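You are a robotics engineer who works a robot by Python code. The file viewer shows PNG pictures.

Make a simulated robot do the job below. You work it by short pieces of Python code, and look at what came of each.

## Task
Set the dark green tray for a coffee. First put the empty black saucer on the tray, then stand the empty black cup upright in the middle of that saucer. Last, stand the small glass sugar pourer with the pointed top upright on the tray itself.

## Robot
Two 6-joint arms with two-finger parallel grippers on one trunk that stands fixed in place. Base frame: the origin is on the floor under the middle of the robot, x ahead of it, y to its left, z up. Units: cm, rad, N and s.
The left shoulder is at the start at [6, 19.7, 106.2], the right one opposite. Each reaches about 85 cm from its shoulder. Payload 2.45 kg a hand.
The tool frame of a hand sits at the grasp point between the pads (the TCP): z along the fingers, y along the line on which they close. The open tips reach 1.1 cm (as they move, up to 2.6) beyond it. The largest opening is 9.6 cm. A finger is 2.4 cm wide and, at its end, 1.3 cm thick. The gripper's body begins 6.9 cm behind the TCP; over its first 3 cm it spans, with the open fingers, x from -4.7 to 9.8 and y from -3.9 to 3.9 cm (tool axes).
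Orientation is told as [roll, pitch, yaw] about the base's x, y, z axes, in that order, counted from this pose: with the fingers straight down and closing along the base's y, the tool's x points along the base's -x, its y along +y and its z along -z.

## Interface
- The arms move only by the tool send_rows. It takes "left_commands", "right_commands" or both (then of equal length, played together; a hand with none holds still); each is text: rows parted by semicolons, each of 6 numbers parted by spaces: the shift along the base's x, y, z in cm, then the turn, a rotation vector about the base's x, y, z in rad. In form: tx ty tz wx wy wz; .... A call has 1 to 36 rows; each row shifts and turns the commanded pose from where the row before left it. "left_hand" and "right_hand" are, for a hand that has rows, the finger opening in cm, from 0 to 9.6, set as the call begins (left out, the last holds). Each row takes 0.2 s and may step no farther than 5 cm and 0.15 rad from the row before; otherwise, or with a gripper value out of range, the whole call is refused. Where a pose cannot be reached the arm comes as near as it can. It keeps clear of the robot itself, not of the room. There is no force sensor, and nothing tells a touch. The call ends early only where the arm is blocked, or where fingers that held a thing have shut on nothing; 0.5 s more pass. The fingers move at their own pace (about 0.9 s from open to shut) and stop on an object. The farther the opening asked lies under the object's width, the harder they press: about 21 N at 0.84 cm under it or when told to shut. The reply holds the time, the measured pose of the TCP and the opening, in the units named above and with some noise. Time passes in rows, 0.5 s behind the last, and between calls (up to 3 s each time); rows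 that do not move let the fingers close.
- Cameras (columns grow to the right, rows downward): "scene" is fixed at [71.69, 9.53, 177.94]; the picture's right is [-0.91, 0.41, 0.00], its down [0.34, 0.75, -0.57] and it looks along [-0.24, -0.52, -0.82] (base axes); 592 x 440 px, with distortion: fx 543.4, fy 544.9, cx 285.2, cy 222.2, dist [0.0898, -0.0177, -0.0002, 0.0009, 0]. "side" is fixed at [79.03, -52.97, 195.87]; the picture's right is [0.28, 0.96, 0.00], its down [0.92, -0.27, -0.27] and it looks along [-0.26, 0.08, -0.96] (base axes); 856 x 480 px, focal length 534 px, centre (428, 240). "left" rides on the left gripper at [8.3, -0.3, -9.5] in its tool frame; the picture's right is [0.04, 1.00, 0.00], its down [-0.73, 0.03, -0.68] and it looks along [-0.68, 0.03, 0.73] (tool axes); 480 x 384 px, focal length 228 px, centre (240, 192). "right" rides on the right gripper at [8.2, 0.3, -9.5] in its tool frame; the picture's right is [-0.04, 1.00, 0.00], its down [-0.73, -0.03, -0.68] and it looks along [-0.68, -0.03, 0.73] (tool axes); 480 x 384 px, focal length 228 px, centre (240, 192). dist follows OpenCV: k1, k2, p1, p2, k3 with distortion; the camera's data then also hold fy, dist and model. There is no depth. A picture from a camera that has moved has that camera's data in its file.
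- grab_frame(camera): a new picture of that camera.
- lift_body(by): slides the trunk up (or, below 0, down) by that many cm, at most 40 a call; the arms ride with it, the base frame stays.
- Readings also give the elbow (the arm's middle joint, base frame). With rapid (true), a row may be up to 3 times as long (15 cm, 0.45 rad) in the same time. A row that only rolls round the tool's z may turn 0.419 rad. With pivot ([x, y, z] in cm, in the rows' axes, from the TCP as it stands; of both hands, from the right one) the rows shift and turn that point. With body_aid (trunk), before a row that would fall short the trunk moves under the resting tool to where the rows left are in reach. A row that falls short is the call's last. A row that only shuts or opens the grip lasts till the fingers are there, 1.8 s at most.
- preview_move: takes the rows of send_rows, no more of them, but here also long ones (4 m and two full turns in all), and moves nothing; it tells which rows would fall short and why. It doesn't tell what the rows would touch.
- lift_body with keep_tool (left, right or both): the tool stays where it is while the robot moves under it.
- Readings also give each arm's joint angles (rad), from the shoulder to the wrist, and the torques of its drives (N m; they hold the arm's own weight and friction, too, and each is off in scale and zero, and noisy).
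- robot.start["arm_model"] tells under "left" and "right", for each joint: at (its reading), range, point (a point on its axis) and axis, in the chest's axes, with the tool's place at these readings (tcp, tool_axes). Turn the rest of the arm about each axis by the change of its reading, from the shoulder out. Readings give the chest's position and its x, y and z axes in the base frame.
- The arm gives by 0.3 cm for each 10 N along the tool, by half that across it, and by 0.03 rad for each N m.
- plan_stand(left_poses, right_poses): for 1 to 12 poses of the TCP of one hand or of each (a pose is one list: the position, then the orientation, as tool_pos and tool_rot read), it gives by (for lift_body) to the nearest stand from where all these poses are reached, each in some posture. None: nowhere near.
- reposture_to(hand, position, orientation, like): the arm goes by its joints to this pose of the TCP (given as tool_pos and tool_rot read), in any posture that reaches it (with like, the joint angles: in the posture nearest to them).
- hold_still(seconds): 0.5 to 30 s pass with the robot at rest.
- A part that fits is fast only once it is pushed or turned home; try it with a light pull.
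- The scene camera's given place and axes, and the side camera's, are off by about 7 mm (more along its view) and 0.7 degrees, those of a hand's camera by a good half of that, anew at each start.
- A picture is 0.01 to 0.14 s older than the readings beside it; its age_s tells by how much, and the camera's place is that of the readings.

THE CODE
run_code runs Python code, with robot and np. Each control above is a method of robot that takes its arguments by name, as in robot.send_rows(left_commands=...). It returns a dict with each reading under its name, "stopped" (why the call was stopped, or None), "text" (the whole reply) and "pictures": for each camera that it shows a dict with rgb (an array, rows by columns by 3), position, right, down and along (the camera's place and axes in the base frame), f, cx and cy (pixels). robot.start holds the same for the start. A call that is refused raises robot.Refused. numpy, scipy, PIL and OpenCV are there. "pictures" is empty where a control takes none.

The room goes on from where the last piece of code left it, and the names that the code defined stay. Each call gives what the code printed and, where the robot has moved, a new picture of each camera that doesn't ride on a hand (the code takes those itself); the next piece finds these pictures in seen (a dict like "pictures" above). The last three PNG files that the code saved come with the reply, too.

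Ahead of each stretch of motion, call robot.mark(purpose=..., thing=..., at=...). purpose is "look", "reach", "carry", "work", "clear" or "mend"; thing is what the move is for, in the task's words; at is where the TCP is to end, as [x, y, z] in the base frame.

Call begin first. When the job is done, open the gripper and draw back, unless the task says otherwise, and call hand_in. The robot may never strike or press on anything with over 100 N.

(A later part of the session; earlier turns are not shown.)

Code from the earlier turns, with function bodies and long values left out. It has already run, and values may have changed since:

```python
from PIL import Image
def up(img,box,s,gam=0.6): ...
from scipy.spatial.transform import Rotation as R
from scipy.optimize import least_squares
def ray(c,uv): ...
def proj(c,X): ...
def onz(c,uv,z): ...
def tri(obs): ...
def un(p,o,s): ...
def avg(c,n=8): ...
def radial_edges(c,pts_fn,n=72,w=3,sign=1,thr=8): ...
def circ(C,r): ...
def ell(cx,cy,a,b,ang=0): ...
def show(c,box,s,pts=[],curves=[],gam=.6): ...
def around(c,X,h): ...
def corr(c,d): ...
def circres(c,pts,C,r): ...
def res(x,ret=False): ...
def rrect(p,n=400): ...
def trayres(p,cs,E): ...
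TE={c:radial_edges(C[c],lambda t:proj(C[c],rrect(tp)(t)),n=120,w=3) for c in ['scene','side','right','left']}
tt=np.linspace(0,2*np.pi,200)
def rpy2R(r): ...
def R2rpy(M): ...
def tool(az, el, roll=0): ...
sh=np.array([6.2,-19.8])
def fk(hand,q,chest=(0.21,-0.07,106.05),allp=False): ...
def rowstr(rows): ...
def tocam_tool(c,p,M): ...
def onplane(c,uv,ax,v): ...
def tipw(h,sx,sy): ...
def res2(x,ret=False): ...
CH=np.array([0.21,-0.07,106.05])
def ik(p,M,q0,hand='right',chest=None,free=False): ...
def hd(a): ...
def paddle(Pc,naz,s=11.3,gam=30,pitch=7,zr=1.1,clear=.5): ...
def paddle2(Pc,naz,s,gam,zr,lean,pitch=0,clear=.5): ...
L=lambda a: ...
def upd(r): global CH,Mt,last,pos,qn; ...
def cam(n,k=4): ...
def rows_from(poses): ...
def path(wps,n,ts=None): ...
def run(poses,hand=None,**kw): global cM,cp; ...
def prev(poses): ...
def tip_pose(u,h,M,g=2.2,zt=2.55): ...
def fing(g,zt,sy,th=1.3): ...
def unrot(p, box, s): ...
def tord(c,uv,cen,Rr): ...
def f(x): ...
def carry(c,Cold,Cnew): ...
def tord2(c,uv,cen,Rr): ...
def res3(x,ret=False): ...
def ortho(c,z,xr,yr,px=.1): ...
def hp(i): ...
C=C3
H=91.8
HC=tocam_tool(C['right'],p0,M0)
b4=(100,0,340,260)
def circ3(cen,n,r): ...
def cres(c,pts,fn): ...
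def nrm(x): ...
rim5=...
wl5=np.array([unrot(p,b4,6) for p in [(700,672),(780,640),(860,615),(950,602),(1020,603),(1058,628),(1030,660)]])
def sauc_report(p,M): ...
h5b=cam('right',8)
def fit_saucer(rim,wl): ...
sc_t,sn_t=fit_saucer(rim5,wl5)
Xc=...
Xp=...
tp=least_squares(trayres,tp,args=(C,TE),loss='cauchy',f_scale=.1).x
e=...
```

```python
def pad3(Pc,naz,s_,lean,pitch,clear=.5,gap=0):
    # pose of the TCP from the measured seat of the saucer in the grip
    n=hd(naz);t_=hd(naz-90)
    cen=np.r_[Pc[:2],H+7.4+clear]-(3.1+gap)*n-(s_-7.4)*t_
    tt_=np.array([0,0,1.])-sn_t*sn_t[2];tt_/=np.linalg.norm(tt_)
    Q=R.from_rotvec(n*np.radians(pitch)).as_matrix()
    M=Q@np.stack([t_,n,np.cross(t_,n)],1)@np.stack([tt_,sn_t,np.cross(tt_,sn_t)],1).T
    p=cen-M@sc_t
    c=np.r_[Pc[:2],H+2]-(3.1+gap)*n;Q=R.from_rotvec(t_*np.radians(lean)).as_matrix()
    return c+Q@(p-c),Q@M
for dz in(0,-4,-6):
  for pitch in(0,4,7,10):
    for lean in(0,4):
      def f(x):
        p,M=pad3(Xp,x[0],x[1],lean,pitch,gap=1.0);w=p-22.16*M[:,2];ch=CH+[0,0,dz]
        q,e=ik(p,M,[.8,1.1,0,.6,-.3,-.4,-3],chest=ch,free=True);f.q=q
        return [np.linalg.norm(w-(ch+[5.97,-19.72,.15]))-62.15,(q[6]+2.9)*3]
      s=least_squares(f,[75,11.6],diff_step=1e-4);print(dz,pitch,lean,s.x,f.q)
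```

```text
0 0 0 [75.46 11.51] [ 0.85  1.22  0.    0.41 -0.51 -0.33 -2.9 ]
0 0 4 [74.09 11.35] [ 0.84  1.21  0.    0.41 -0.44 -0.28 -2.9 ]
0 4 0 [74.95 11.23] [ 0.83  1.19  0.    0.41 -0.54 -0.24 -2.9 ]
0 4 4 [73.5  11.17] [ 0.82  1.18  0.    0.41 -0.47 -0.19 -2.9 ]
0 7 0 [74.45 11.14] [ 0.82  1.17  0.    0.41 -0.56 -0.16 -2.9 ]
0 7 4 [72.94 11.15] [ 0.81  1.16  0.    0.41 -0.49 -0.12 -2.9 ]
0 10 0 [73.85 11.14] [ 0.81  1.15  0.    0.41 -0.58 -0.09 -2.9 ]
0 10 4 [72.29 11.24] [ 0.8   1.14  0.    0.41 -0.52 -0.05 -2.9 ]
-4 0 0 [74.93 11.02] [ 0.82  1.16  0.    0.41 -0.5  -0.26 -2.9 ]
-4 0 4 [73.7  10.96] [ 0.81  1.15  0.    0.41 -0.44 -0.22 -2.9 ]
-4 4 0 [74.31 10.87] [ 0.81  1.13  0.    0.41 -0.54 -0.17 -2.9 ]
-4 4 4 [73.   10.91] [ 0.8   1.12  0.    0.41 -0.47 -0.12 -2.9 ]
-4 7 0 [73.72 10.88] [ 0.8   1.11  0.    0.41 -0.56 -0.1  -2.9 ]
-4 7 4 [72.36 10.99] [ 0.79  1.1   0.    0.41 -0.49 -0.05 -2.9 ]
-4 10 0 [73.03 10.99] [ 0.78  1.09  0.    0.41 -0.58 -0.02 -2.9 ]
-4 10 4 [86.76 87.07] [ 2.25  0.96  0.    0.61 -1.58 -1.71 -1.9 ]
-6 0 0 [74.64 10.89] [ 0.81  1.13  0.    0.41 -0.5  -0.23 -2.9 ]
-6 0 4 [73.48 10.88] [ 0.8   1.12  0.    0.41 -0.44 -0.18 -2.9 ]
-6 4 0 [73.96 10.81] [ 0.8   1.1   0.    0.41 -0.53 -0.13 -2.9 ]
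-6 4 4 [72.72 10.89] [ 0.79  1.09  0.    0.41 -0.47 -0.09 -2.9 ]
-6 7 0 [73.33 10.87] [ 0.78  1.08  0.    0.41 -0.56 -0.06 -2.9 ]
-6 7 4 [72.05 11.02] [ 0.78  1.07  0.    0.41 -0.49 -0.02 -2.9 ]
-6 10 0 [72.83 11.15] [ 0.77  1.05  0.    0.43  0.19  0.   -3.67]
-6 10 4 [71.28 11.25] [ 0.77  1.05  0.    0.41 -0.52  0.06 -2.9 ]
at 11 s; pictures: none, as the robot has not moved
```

```python
t72=np.linspace(0,2*np.pi,144)
def sauc_pts():return np.vstack([circ3(sc_t-dz*sn_t,sn_t,r_)(t72) for dz,r_ in[(0,7.35),(.45,7.35),(1.2,6),(1.6,4.5),(1.95,3.3)]])
def hand_pts(g=.6):
    o=[[x,y,z] for x in(-4.7,0,2.5) for y in(-3.9,3.9) for z in(-6.9,-10)]+[[x,y,z] for x in(7.5,10.5) for y in(-1.8,1.8) for z in(-8.5,-12)]
    o+=[[x,sy*(g/2+dy),z] for x in(-1.2,1.2) for sy in(-1,1) for dy,z in[(0,2.6),(1.3,2.6),(0,-1.6),(2.5,-2.4),(1.2,0)]]
    for z,r_ in[(-12,4),(-15,4.2),(-19,4),(-22.2,4.6)]:o+=[[r_*np.cos(a_),r_*np.sin(a_),z] for a_ in t72[::12]]
    return np.array(o)
def dcyl(X_,c,r_,z0,z1):
    a_=np.linalg.norm(X_[:,:2]-c[:2],axis=1)-r_;b_=np.maximum(X_[:,2]-z1,z0-X_[:,2])
    return (np.hypot(np.maximum(a_,0),np.maximum(b_,0))+np.minimum(np.maximum(a_,b_),0)).min()
def dpour(X_,c):return min(dcyl(X_,c,3.1,H,H+6.7),dcyl(X_,c,3.3,H+6.7,H+8.5),dcyl(X_,c,2.5,H+8.5,H+10),dcyl(X_,c,1.6,H+10,H+12.8))
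def check(ps,Pc,extra=sauc_pts,g=.6,every=2):
    q=qn
    for i,(p,M) in enumerate(ps):
        q,e=ik(p,M,q,free=True);X_=p+np.vstack([hand_pts(g)]+([extra()] if extra else []))@M.T
        if i%every==every-1 or i==len(ps)-1:print(i,p,q,round(e,2),'low %.1f cup %.1f pour %.1f'%(X_[:,2].min()-H,dcyl(X_,Xc,4.8,H,Xc[2]),dpour(X_,Pc)))
    print('max step',np.linalg.norm(rows_from(ps)[:,:3],axis=1).max(),np.linalg.norm(rows_from(ps)[:,3:],axis=1).max());prev(ps)
W3=pad3(Xp,76,17.5,12,3,clear=2.5,gap=2.0)
ps=path([(np.array([56,-38,102.]),tool(-18,24,-94)),(np.array([55,-60,103.]),tool(-33,14,-122)),W3],27)
check(ps,Xp)
```

```text
1 [ 55.23 -28.58  98.6 ] [ 0.11  0.36  0.    2.32  0.43 -0.66 -2.17] 0.0 low 3.2 cup 12.9 pour 41.2
3 [ 55.6  -31.56 100.08] [ 0.17  0.34  0.    2.31  0.34 -0.7  -2.12] 0.0 low 5.5 cup 10.0 pour 37.9
5 [ 55.93 -35.43 101.53] [ 0.25  0.32  0.    2.29  0.24 -0.73 -2.1 ] 0.0 low 7.1 cup 7.3 pour 33.8
7 [ 55.97 -40.1  102.18] [ 0.35  0.31  0.    2.24  0.16 -0.7  -2.11] 0.0 low 7.8 cup 5.6 pour 29.2
9 [ 55.73 -45.5  102.55] [ 0.46  0.32  0.    2.16  0.07 -0.68 -2.15] 0.0 low 8.1 cup 4.8 pour 24.3
11 [ 55.35 -51.34 102.83] [ 0.56  0.34  0.    2.08 -0.01 -0.69 -2.22] 0.0 low 8.4 cup 4.5 pour 19.5
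13 [ 55.05 -57.19 102.98] [ 0.66  0.4   0.    1.97 -0.09 -0.71 -2.29] 0.0 low 7.6 cup 5.4 pour 15.2
15 [ 55.03 -62.64 102.99] [ 0.74  0.47  0.    1.83 -0.16 -0.72 -2.37] 0.0 low 6.9 cup 8.5 pour 11.5
17 [ 55.26 -67.7  102.9 ] [ 0.8   0.54  0.    1.67 -0.24 -0.68 -2.45] 0.0 low 6.4 cup 12.6 pour 7.9
19 [ 55.66 -72.23 102.74] [ 0.85  0.62  0.    1.48 -0.32 -0.61 -2.53] 0.0 low 5.5 cup 16.9 pour 4.5
21 [ 56.14 -76.11 102.52] [ 0.89  0.71  0.    1.29 -0.41 -0.54 -2.59] 0.0 low 4.3 cup 21.0 pour 2.3
23 [ 56.62 -79.22 102.29] [ 0.91  0.79  0.    1.11 -0.52 -0.46 -2.62] 0.0 low 3.4 cup 24.3 pour 2.1
25 [ 57.02 -81.44 102.08] [ 0.93  0.87  0.    0.94 -0.64 -0.4  -2.6 ] 0.0 low 2.7 cup 25.8 pour 3.2
26 [ 57.16 -82.19 102.  ] [ 0.93  0.9   0.    0.87 -0.69 -0.38 -2.58] 0.0 low 2.4 cup 26.3 pour 3.7
max step 2.958364691509931 0.08445447632061892
every row is in reach
at 11 s; pictures: scene, side
```

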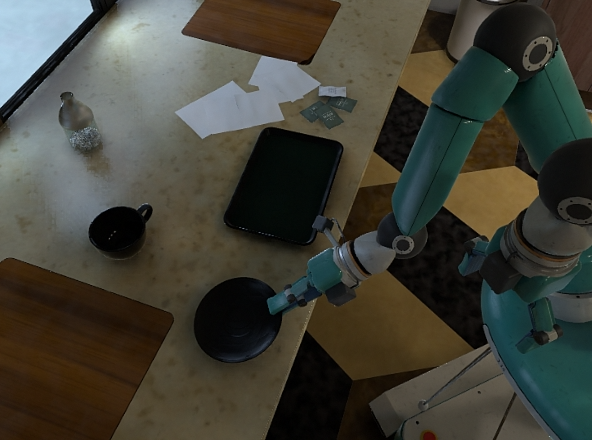

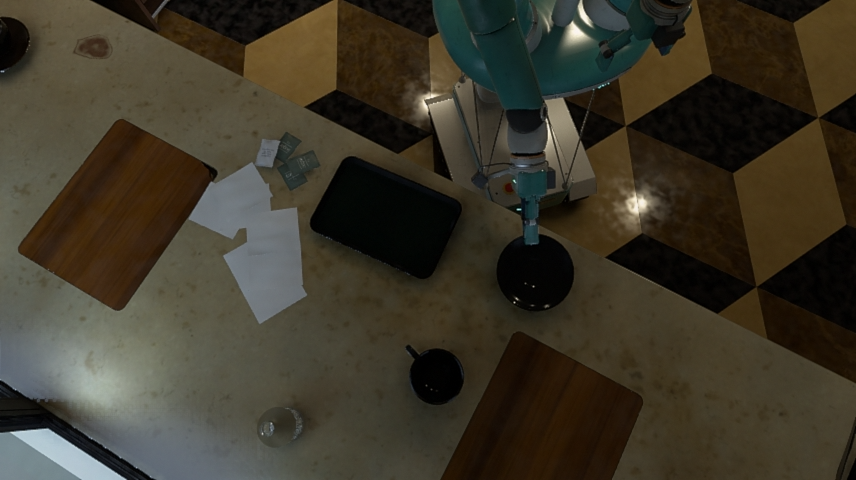

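```python
W3=pad3(Xp,76,17.8,12,3,clear=2.5,gap=2.0)
ps=path([(np.array([55,-38,102.]),tool(-18,24,-94)),(np.array([54.5,-60,103.]),tool(-33,14,-122)),W3],27)
robot.mark(purpose='reach',thing='small glass sugar pourer (beyond the arm, so with the held saucer)',at=L(W3[0]))
run(ps)
h6=cam('right',8)
Image.fromarray(np.rot90(show(h6,b4,6,curves=[proj(HC,circ3(sc_t,sn_t,7.4)(tt)),proj(HC,circ3(sc_t-1.27*sn_t,sn_t,2.68)(tt))]),-1)).save('a.png')
def fixed_view(Pc,fn='b.png',h=75,s_=5,off=(-5,0,5),sauc=True):
    ims=[];global last_fixed;last_fixed={}
    for n in('scene','side'):
        c=cam(n);last_fixed[n]=c;cv=[proj(c,circ([Pc[0],Pc[1],H+z],r_)(tt)) for z,r_ in[(0,3.1),(7.2,3.3),(12.75,1.2)]]
        if sauc:cv.append(proj(c,circ3(pos+Mt@sc_t,Mt@sn_t,7.4)(tt)))
        bx=around(c,np.r_[Pc[:2],H]+off,h);print(n,bx);ims.append(show(c,bx,s_,curves=cv))
    Image.fromarray(np.hstack(ims)).save(fn)
fixed_view(Xp)
```

```text
stopped None pos [ 56.73 -82.34 101.82] rot [-0.847, 1.362, 1.59] gap 0.61 
 q [ 0.94  0.9   0.    0.89 -0.67 -0.38 -2.59] tau [-4.39, -22.46, -0.09, -7.77, 0.43, -1.87, 0.01] chest [  0.24  -0.11 106.05]
 err [-0.14 -0.22 -0.18] [ 0.07 -0.13 -0.38]
scene (29, 43, 179, 193)
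side (199, 321, 349, 471)
at 17 s; pictures: scene, side, a.png, b.png
```

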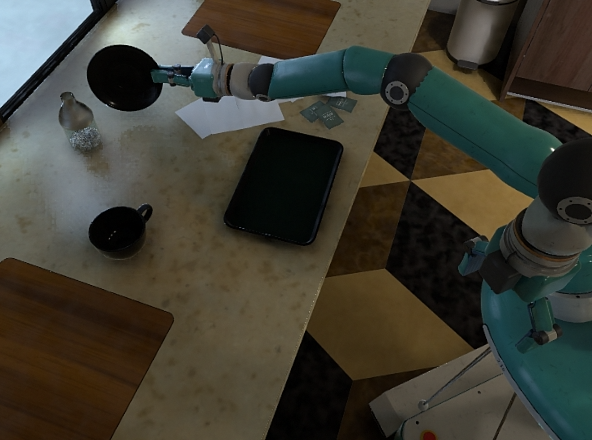

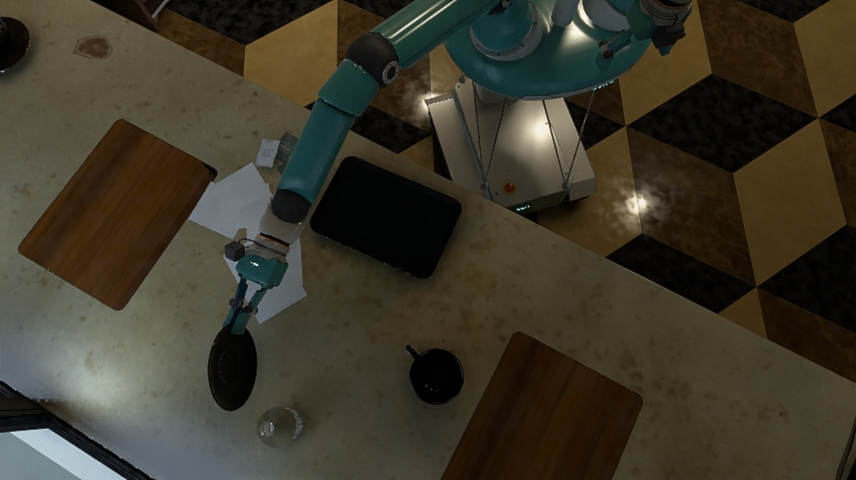

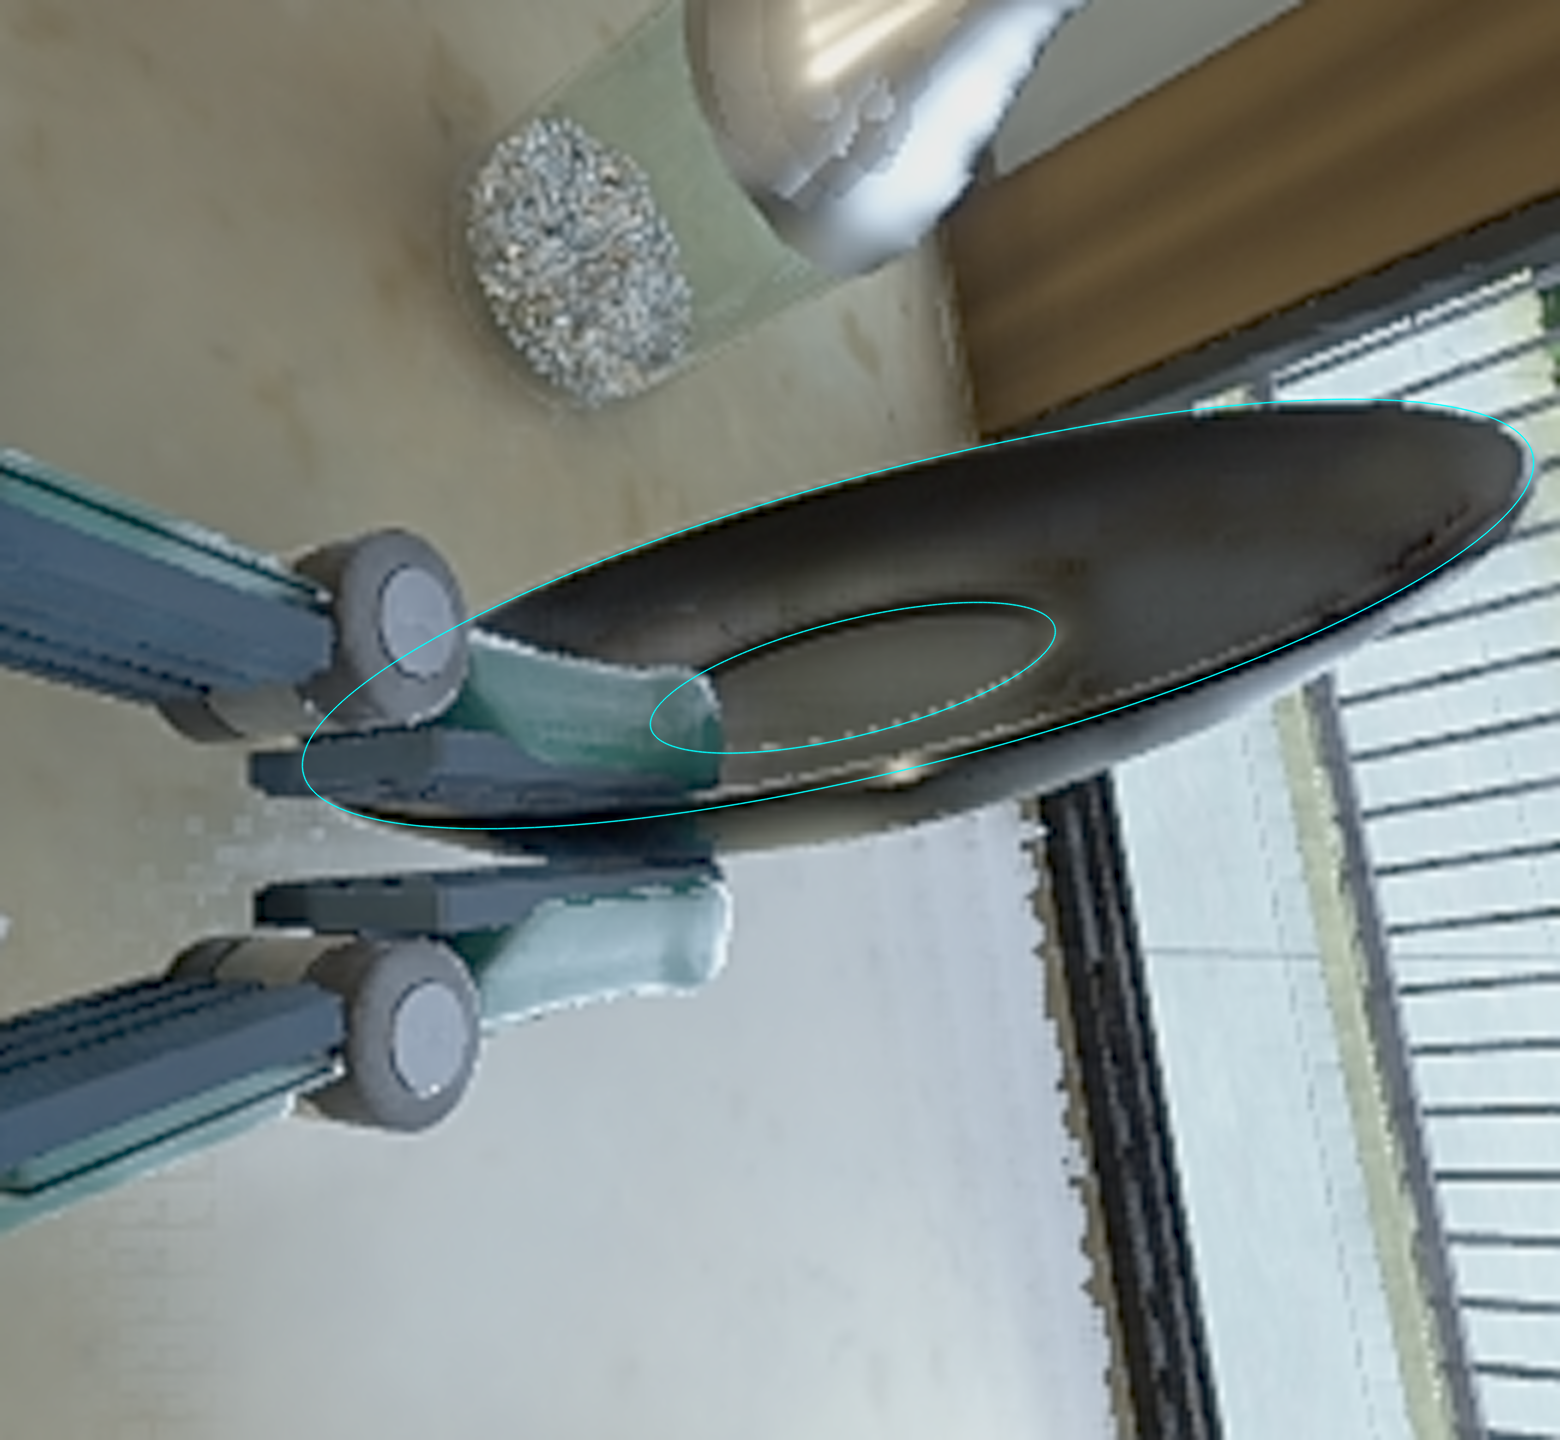

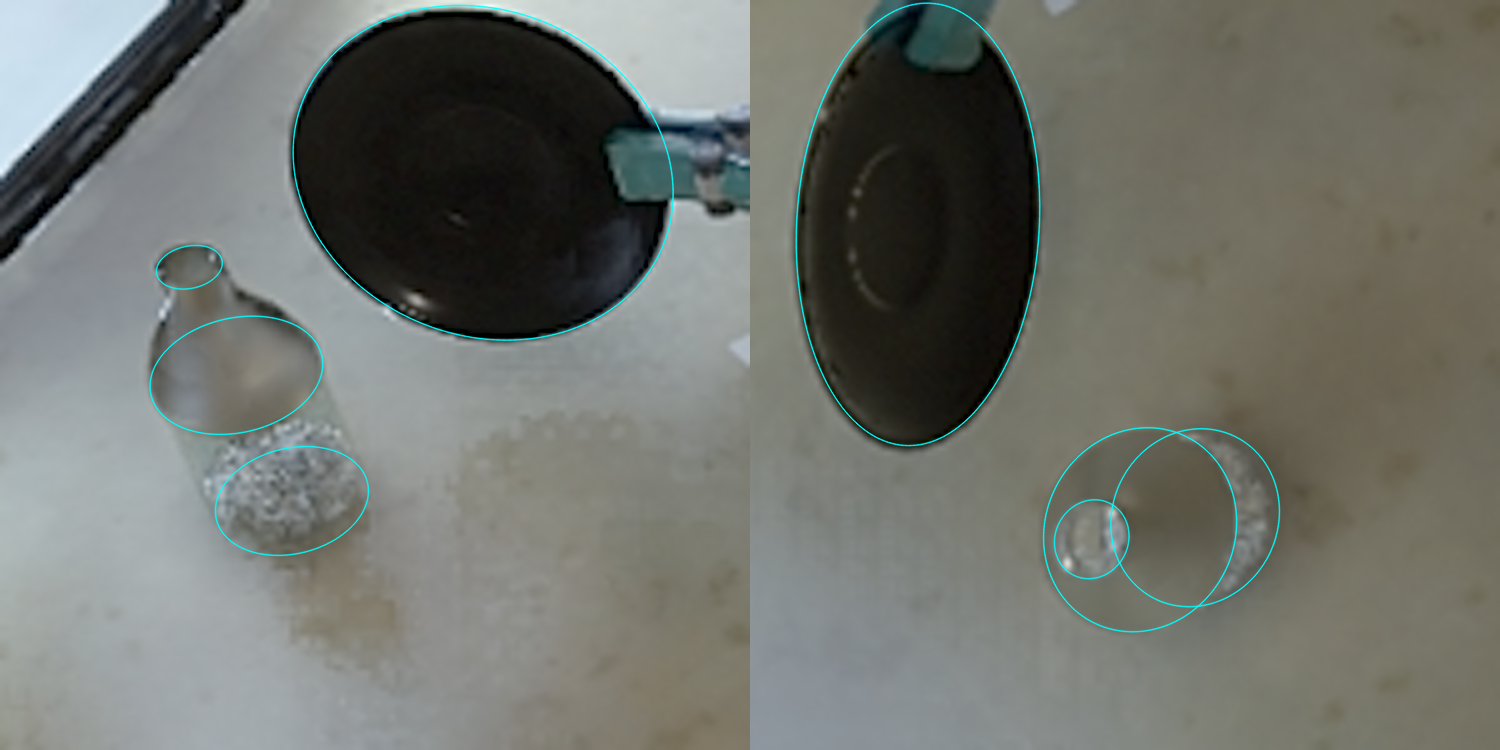

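```python
def hand_view(c,Pc,fn='a.png',sauc=True):
    cv=[proj(c,circ([Pc[0],Pc[1],H+z],r_)(tt)) for z,r_ in[(0,3.1),(7.2,3.3),(12.75,1.2)]]
    if sauc:cv+=[proj(HC,circ3(sc_t,sn_t,7.4)(tt)),proj(HC,circ3(sc_t-1.27*sn_t,sn_t,2.68)(tt))]
    Image.fromarray(np.rot90(show(c,(40,0,360,260),4,curves=cv),2)).save(fn)
hand_view(h6,Xp)
Wa=pad3(Xp,75.5,14,6,3,clear=1.3,gap=1.2)
Wb=pad3(Xp,75.5,11.7,2,3,clear=.75,gap=.6)
P1=Xp+hd(78)*2.5
Wc=pad3(P1,80,11.3,1,3,clear=.7)
ps=path([Wa,Wb,Wc],20,ts=[0,.25,.5,1]);check(ps,Xp,every=1)
```

```text
0 [ 57.3  -82.02 101.89] [ 0.93  0.9   0.    0.89 -0.66 -0.39 -2.62] 0.0 low 2.3 cup 26.1 pour 3.5
1 [ 57.88 -81.88 101.72] [ 0.92  0.92  0.    0.87 -0.63 -0.38 -2.66] 0.0 low 2.1 cup 25.6 pour 3.1
2 [ 58.58 -81.71 101.53] [ 0.91  0.94  0.    0.84 -0.6  -0.38 -2.71] 0.0 low 1.9 cup 25.1 pour 2.6
3 [ 59.36 -81.53 101.33] [ 0.9   0.96  0.    0.81 -0.56 -0.37 -2.75] 0.0 low 1.7 cup 24.5 pour 2.2
4 [ 60.15 -81.35 101.12] [ 0.88  0.99  0.    0.77 -0.53 -0.36 -2.8 ] 0.0 low 1.5 cup 23.8 pour 1.8
5 [ 60.92 -81.18 100.93] [ 0.87  1.02  0.    0.73 -0.51 -0.35 -2.84] 0.0 low 1.3 cup 23.3 pour 1.5
6 [ 61.68 -81.04 100.76] [ 0.86  1.05  0.    0.68 -0.5  -0.34 -2.87] 0.0 low 1.1 cup 22.8 pour 1.2
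7 [ 62.43 -80.93 100.58] [ 0.85  1.09  0.    0.61 -0.5  -0.32 -2.89] 0.0 low 1.0 cup 22.3 pour 1.0
8 [ 63.07 -80.81 100.45] [ 0.84  1.12  0.    0.55 -0.5  -0.3  -2.89] 0.0 low 0.8 cup 21.8 pour 0.8
9 [ 63.49 -80.66 100.38] [ 0.84  1.14  0.    0.52 -0.5  -0.29 -2.9 ] 0.0 low 0.8 cup 21.5 pour 0.6
10 [ 63.73 -80.48 100.37] [ 0.83  1.15  0.    0.51 -0.5  -0.29 -2.91] 0.0 low 0.8 cup 21.2 pour 0.4
11 [ 63.95 -80.27 100.36] [ 0.83  1.15  0.    0.51 -0.5  -0.29 -2.91] 0.0 low 0.8 cup 21.0 pour 0.1
12 [ 64.14 -80.04 100.35] [ 0.83  1.15  0.    0.52 -0.51 -0.3  -2.91] 0.0 low 0.8 cup 20.8 pour -0.3
13 [ 64.3  -79.79 100.34] [ 0.83  1.14  0.    0.53 -0.53 -0.31 -2.9 ] 0.0 low 0.8 cup 20.6 pour -0.6
14 [ 64.41 -79.55 100.34] [ 0.83  1.14  0.    0.54 -0.55 -0.32 -2.88] 0.0 low 0.8 cup 20.4 pour -1.0
15 [ 64.5  -79.31 100.34] [ 0.83  1.13  0.    0.56 -0.56 -0.33 -2.87] 0.0 low 0.8 cup 20.3 pour -1.4
16 [ 64.55 -79.08 100.33] [ 0.83  1.12  0.    0.58 -0.58 -0.34 -2.85] 0.0 low 0.7 cup 20.1 pour -1.7
17 [ 64.58 -78.88 100.33] [ 0.83  1.11  0.    0.59 -0.6  -0.35 -2.84] 0.0 low 0.7 cup 20.0 pour -1.9
18 [ 64.59 -78.72 100.33] [ 0.83  1.11  0.    0.61 -0.61 -0.36 -2.83] 0.0 low 0.7 cup 19.9 pour -2.1
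19 [ 64.6  -78.6  100.33] [ 0.83  1.1   0.    0.62 -0.62 -0.37 -2.83] 0.0 low 0.7 cup 19.9 pour -2.2
max step 0.8426781588653844 0.021786717902433368
every row is in reach
at 17 s; pictures: scene, side, a.png
```

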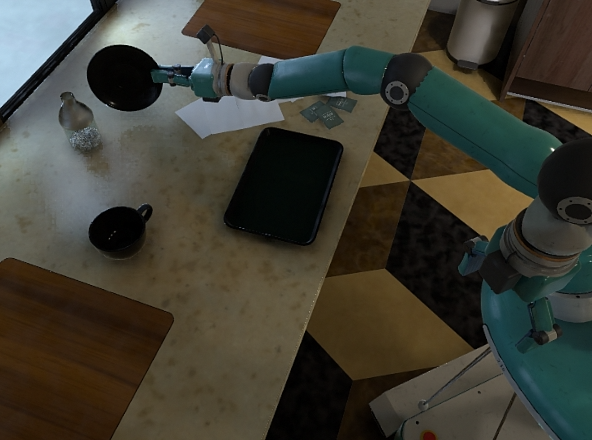

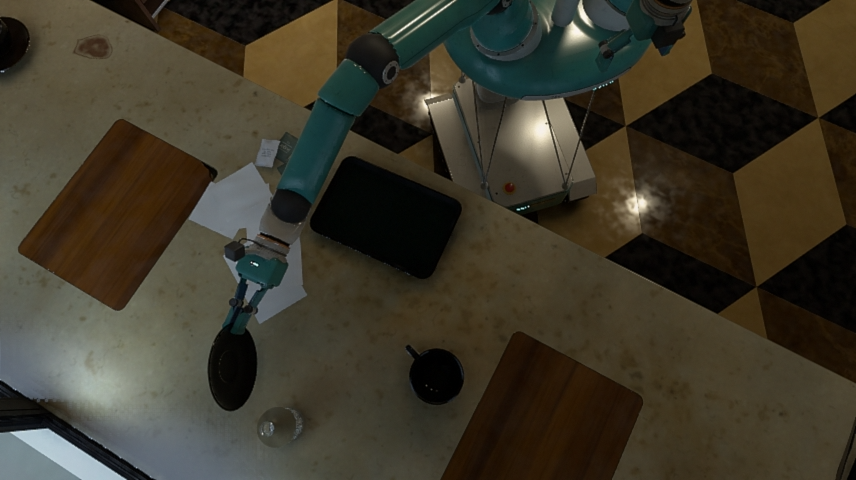

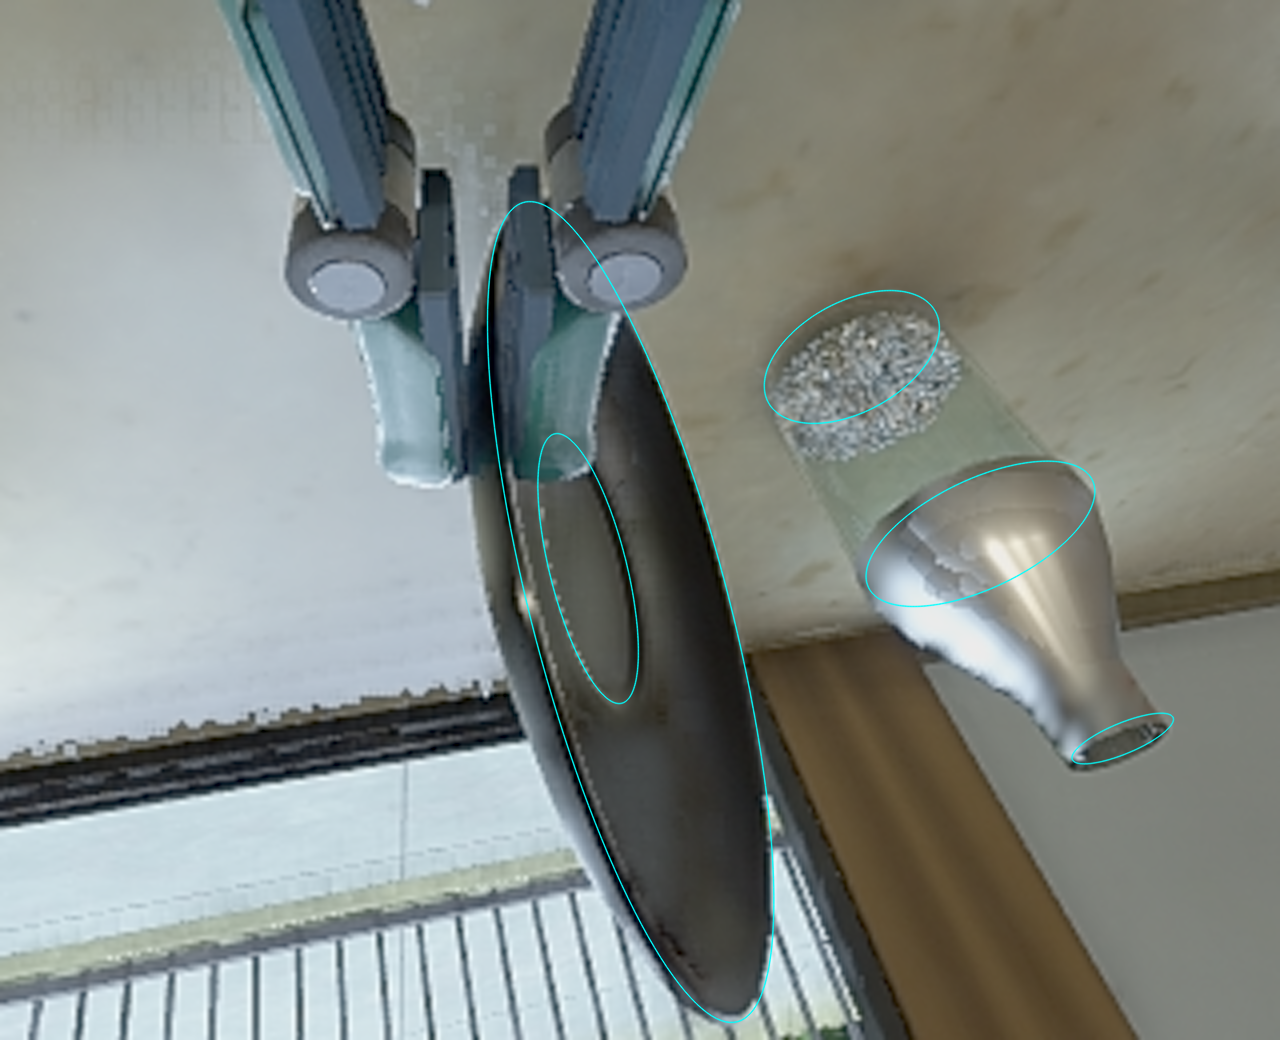

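```python
Wb=pad3(Xp,75.5,11.6,2,3,clear=.75,gap=.6)
P1=Xp+hd(76)*.8
Wc=pad3(P1,76.5,11.3,2,3,clear=.7)
ps=path([Wa,Wb,Wc],14,ts=[0,.33,.66,1]);check(ps,Xp,every=3)
robot.mark(purpose='work',thing='small glass sugar pourer',at=L(Wc[0]))
run(ps)
h7=cam('right',6);hand_view(h7,Xp);fixed_view(Xp)
```

```text
2 [ 58.96 -81.62 101.43] [ 0.9   0.95  0.    0.82 -0.58 -0.37 -2.73] 0.0 low 1.8 cup 24.8 pour 2.4
5 [ 61.72 -81.04 100.75] [ 0.86  1.05  0.    0.67 -0.5  -0.34 -2.87] 0.0 low 1.1 cup 22.8 pour 1.2
8 [ 63.66 -80.63 100.38] [ 0.84  1.15  0.    0.5  -0.51 -0.28 -2.89] 0.0 low 0.8 cup 21.3 pour 0.5
11 [ 64.17 -79.95 100.34] [ 0.83  1.14  0.    0.53 -0.49 -0.3  -2.92] 0.0 low 0.7 cup 20.6 pour -0.4
13 [ 64.22 -79.62 100.33] [ 0.82  1.12  0.    0.57 -0.47 -0.32 -2.94] 0.0 low 0.7 cup 20.4 pour -0.8
max step 0.9953060433555591 0.025792047708359623
every row is in reach
stopped None pos [ 64.4  -79.5  100.34] rot [0.081, 1.503, 2.524] gap 0.61 
 q [ 0.82  1.13  0.    0.55 -0.47 -0.3  -2.95] tau [-5.91, -23.77, -0.12, -8.09, 0.07, -1.96, 0.17] chest [  0.25  -0.1  106.05]
 err [0.18 0.12 0.01] [ 0.07  0.32 -0.23]
scene (29, 43, 179, 193)
side (199, 321, 349, 471)
at 21 s; pictures: scene, side, a.png, b.png
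```

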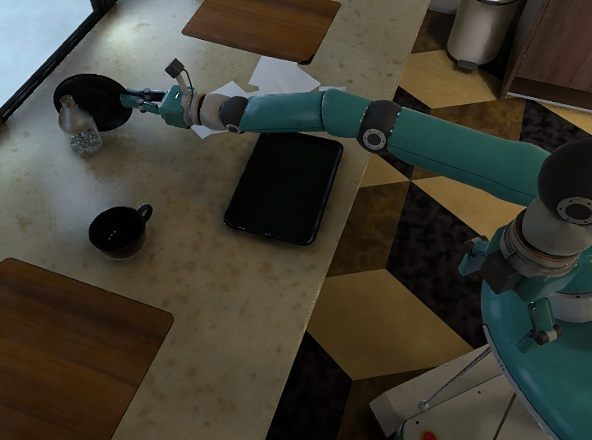

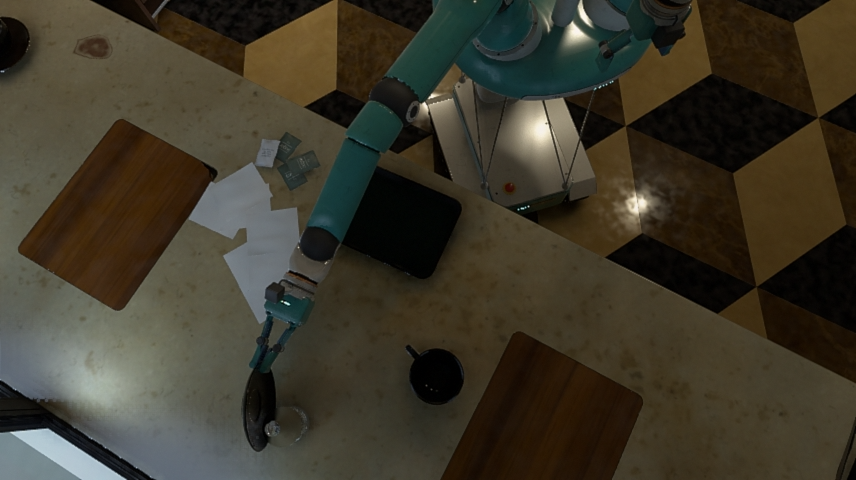

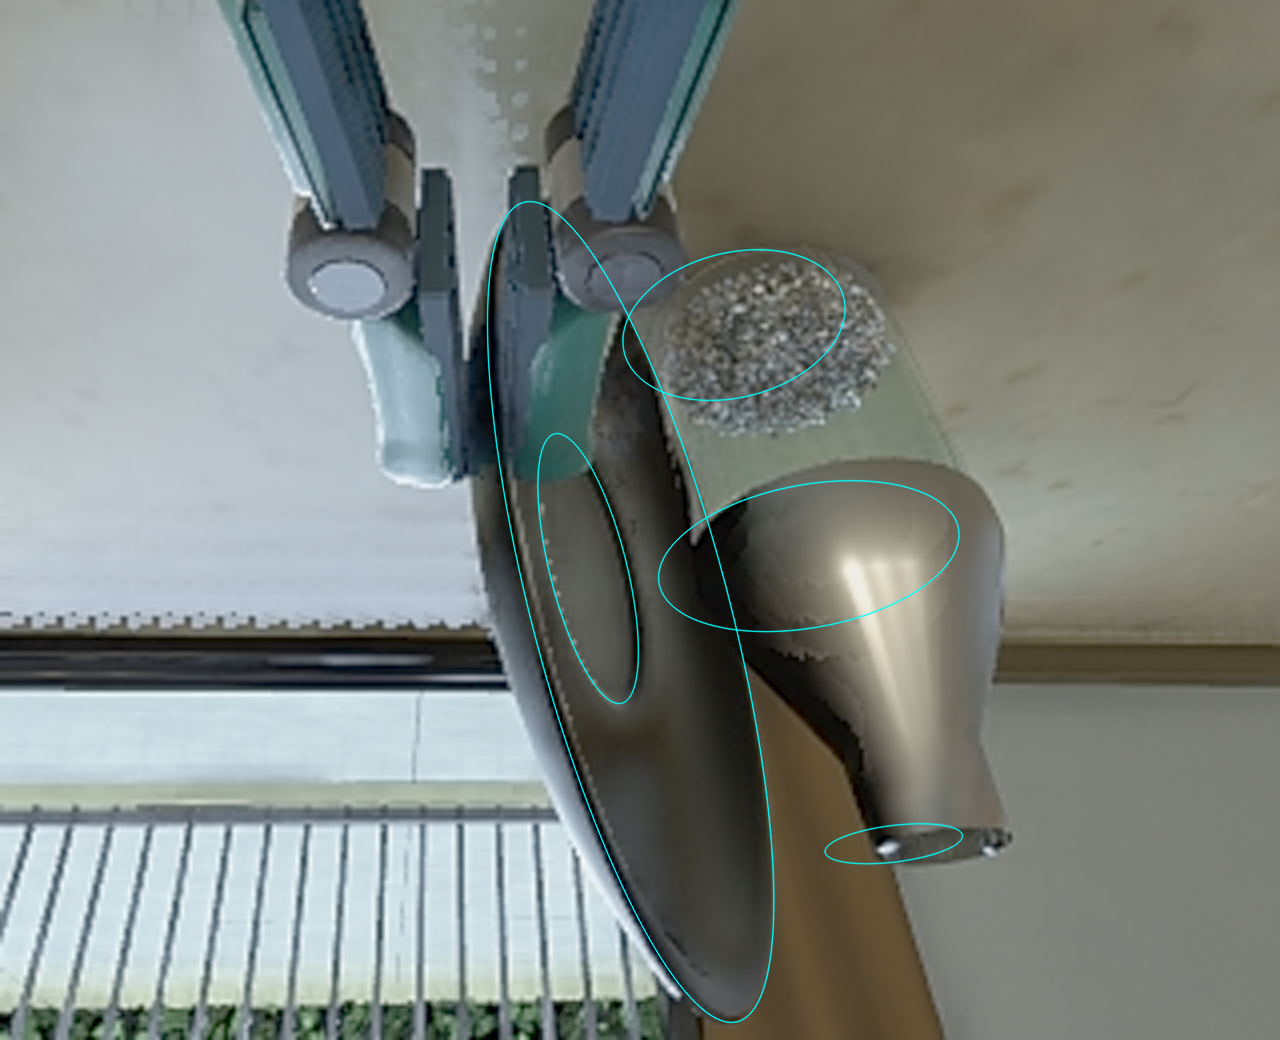

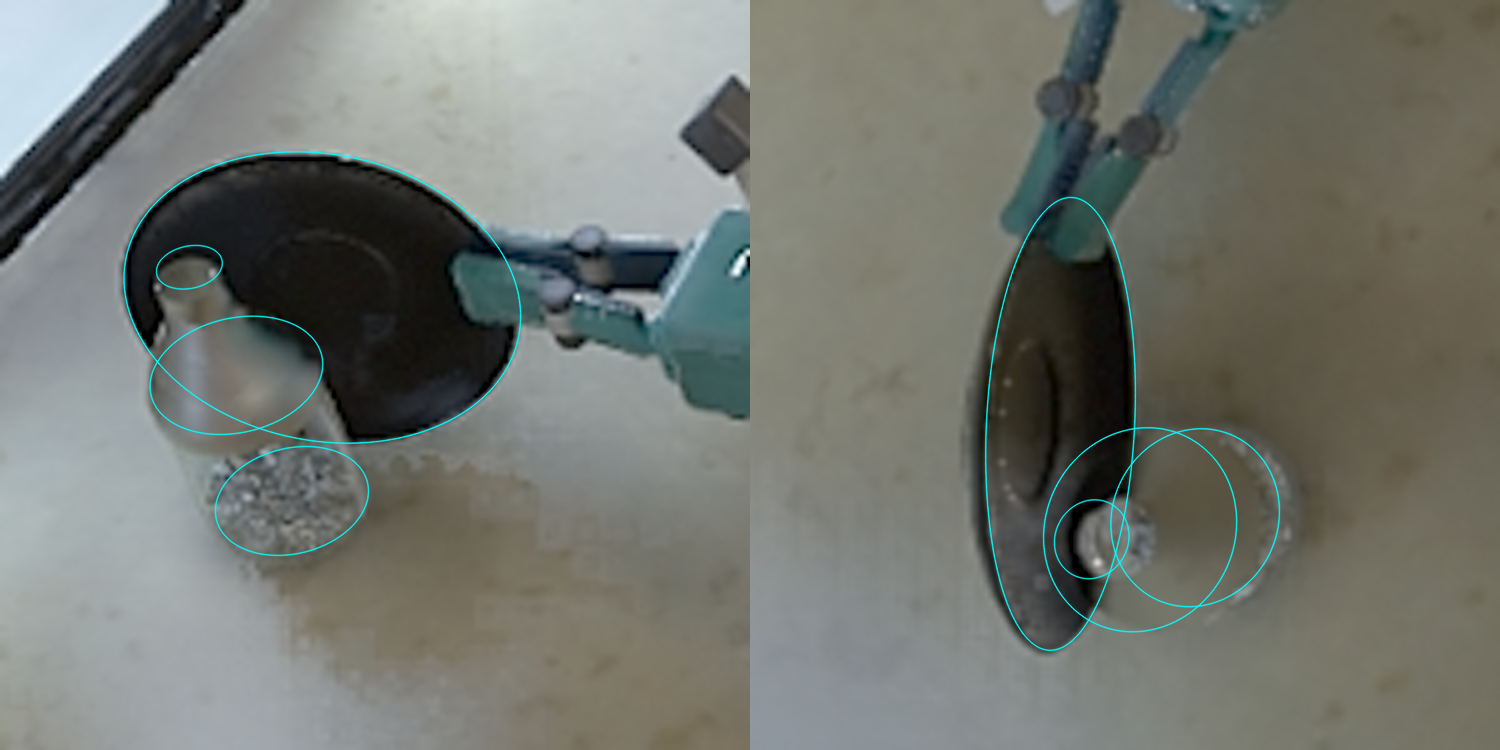

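```python
def sweep(Pc,naz,length,n,s_=11.3,wmax=61.85,lean0=2,rate=3.0):
    u=np.arange(n+1)/n;u=.55*u+.45*(3*u*u-2*u**3);out=[];Pc=Pc.copy()
    for k,dl in enumerate(np.diff(u)*length):
        lean=lean0*(1-u[k+1])
        for dn in np.linspace(rate*dl,0,31):
            Pn=Pc+hd(naz+dn/2)*dl+hd(naz-90)*np.radians(dn)*1.2
            p,M=pad3(Pn,naz+dn,s_,lean,3,clear=.7)
            if np.linalg.norm(p-22.16*M[:,2]-(CH+[5.97,-19.72,.15]))<wmax:break
        Pc=Pn;naz+=dn;out.append((p,M))
    return out,Pc,naz
ps,P2,naz2=sweep(P1,76.5,8,14);print(P2,naz2,np.linalg.norm(P2[:2]-sh));check(ps,P2,every=3)
r=robot.preview_move(right_commands=rowstr(rows_from(ps)))
if 'every row' in r['text']:
    robot.mark(purpose='work',thing='small glass sugar pourer',at=L(ps[-1][0]))
    run(ps)
    h8=cam('right',6);hand_view(h8,P2);fixed_view(P2)
```

```text
[ 77.48 -71.55 104.55] 95.64314868804667 88.08208488304207
2 [ 64.62 -79.15 100.33] [ 0.84  1.14  0.    0.53 -0.77 -0.33 -2.66] 0.0 low 0.7 cup 20.3 pour 6.6
5 [ 65.08 -78.22 100.33] [ 0.85  1.15  0.    0.5  -1.01 -0.38 -2.44] 0.0 low 0.7 cup 20.0 pour 4.7
8 [ 65.46 -77.06 100.33] [ 0.86  1.15  0.    0.5  -1.15 -0.45 -2.32] 0.0 low 0.7 cup 19.5 pour 2.6
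11 [ 65.7  -76.02 100.33] [ 0.87  1.15  0.    0.5  -1.25 -0.51 -2.24] 0.0 low 0.7 cup 19.1 pour 0.8
13 [ 65.78 -75.53 100.33] [ 0.88  1.15  0.    0.5  -1.29 -0.54 -2.21] 0.0 low 0.8 cup 18.2 pour 0.0
max step 0.4130563401384817 0.031677993648016003
every row is in reach
stopped None pos [ 65.74 -75.48 100.42] rot [0.658, 1.513, -2.846] gap 0.61 
 q [ 0.87  1.15  0.    0.48 -1.31 -0.54 -2.19] tau [-5.26, -22.74, -0.03, -8.35, 0.89, -1.23, 0.14] chest [  0.25  -0.08 106.05]
 err [-0.04  0.05  0.09] [-0.09 -0.04 -0.06]
scene (34, 73, 184, 223)
side (248, 313, 398, 463)
at 24 s; pictures: scene, side, a.png, b.png
```

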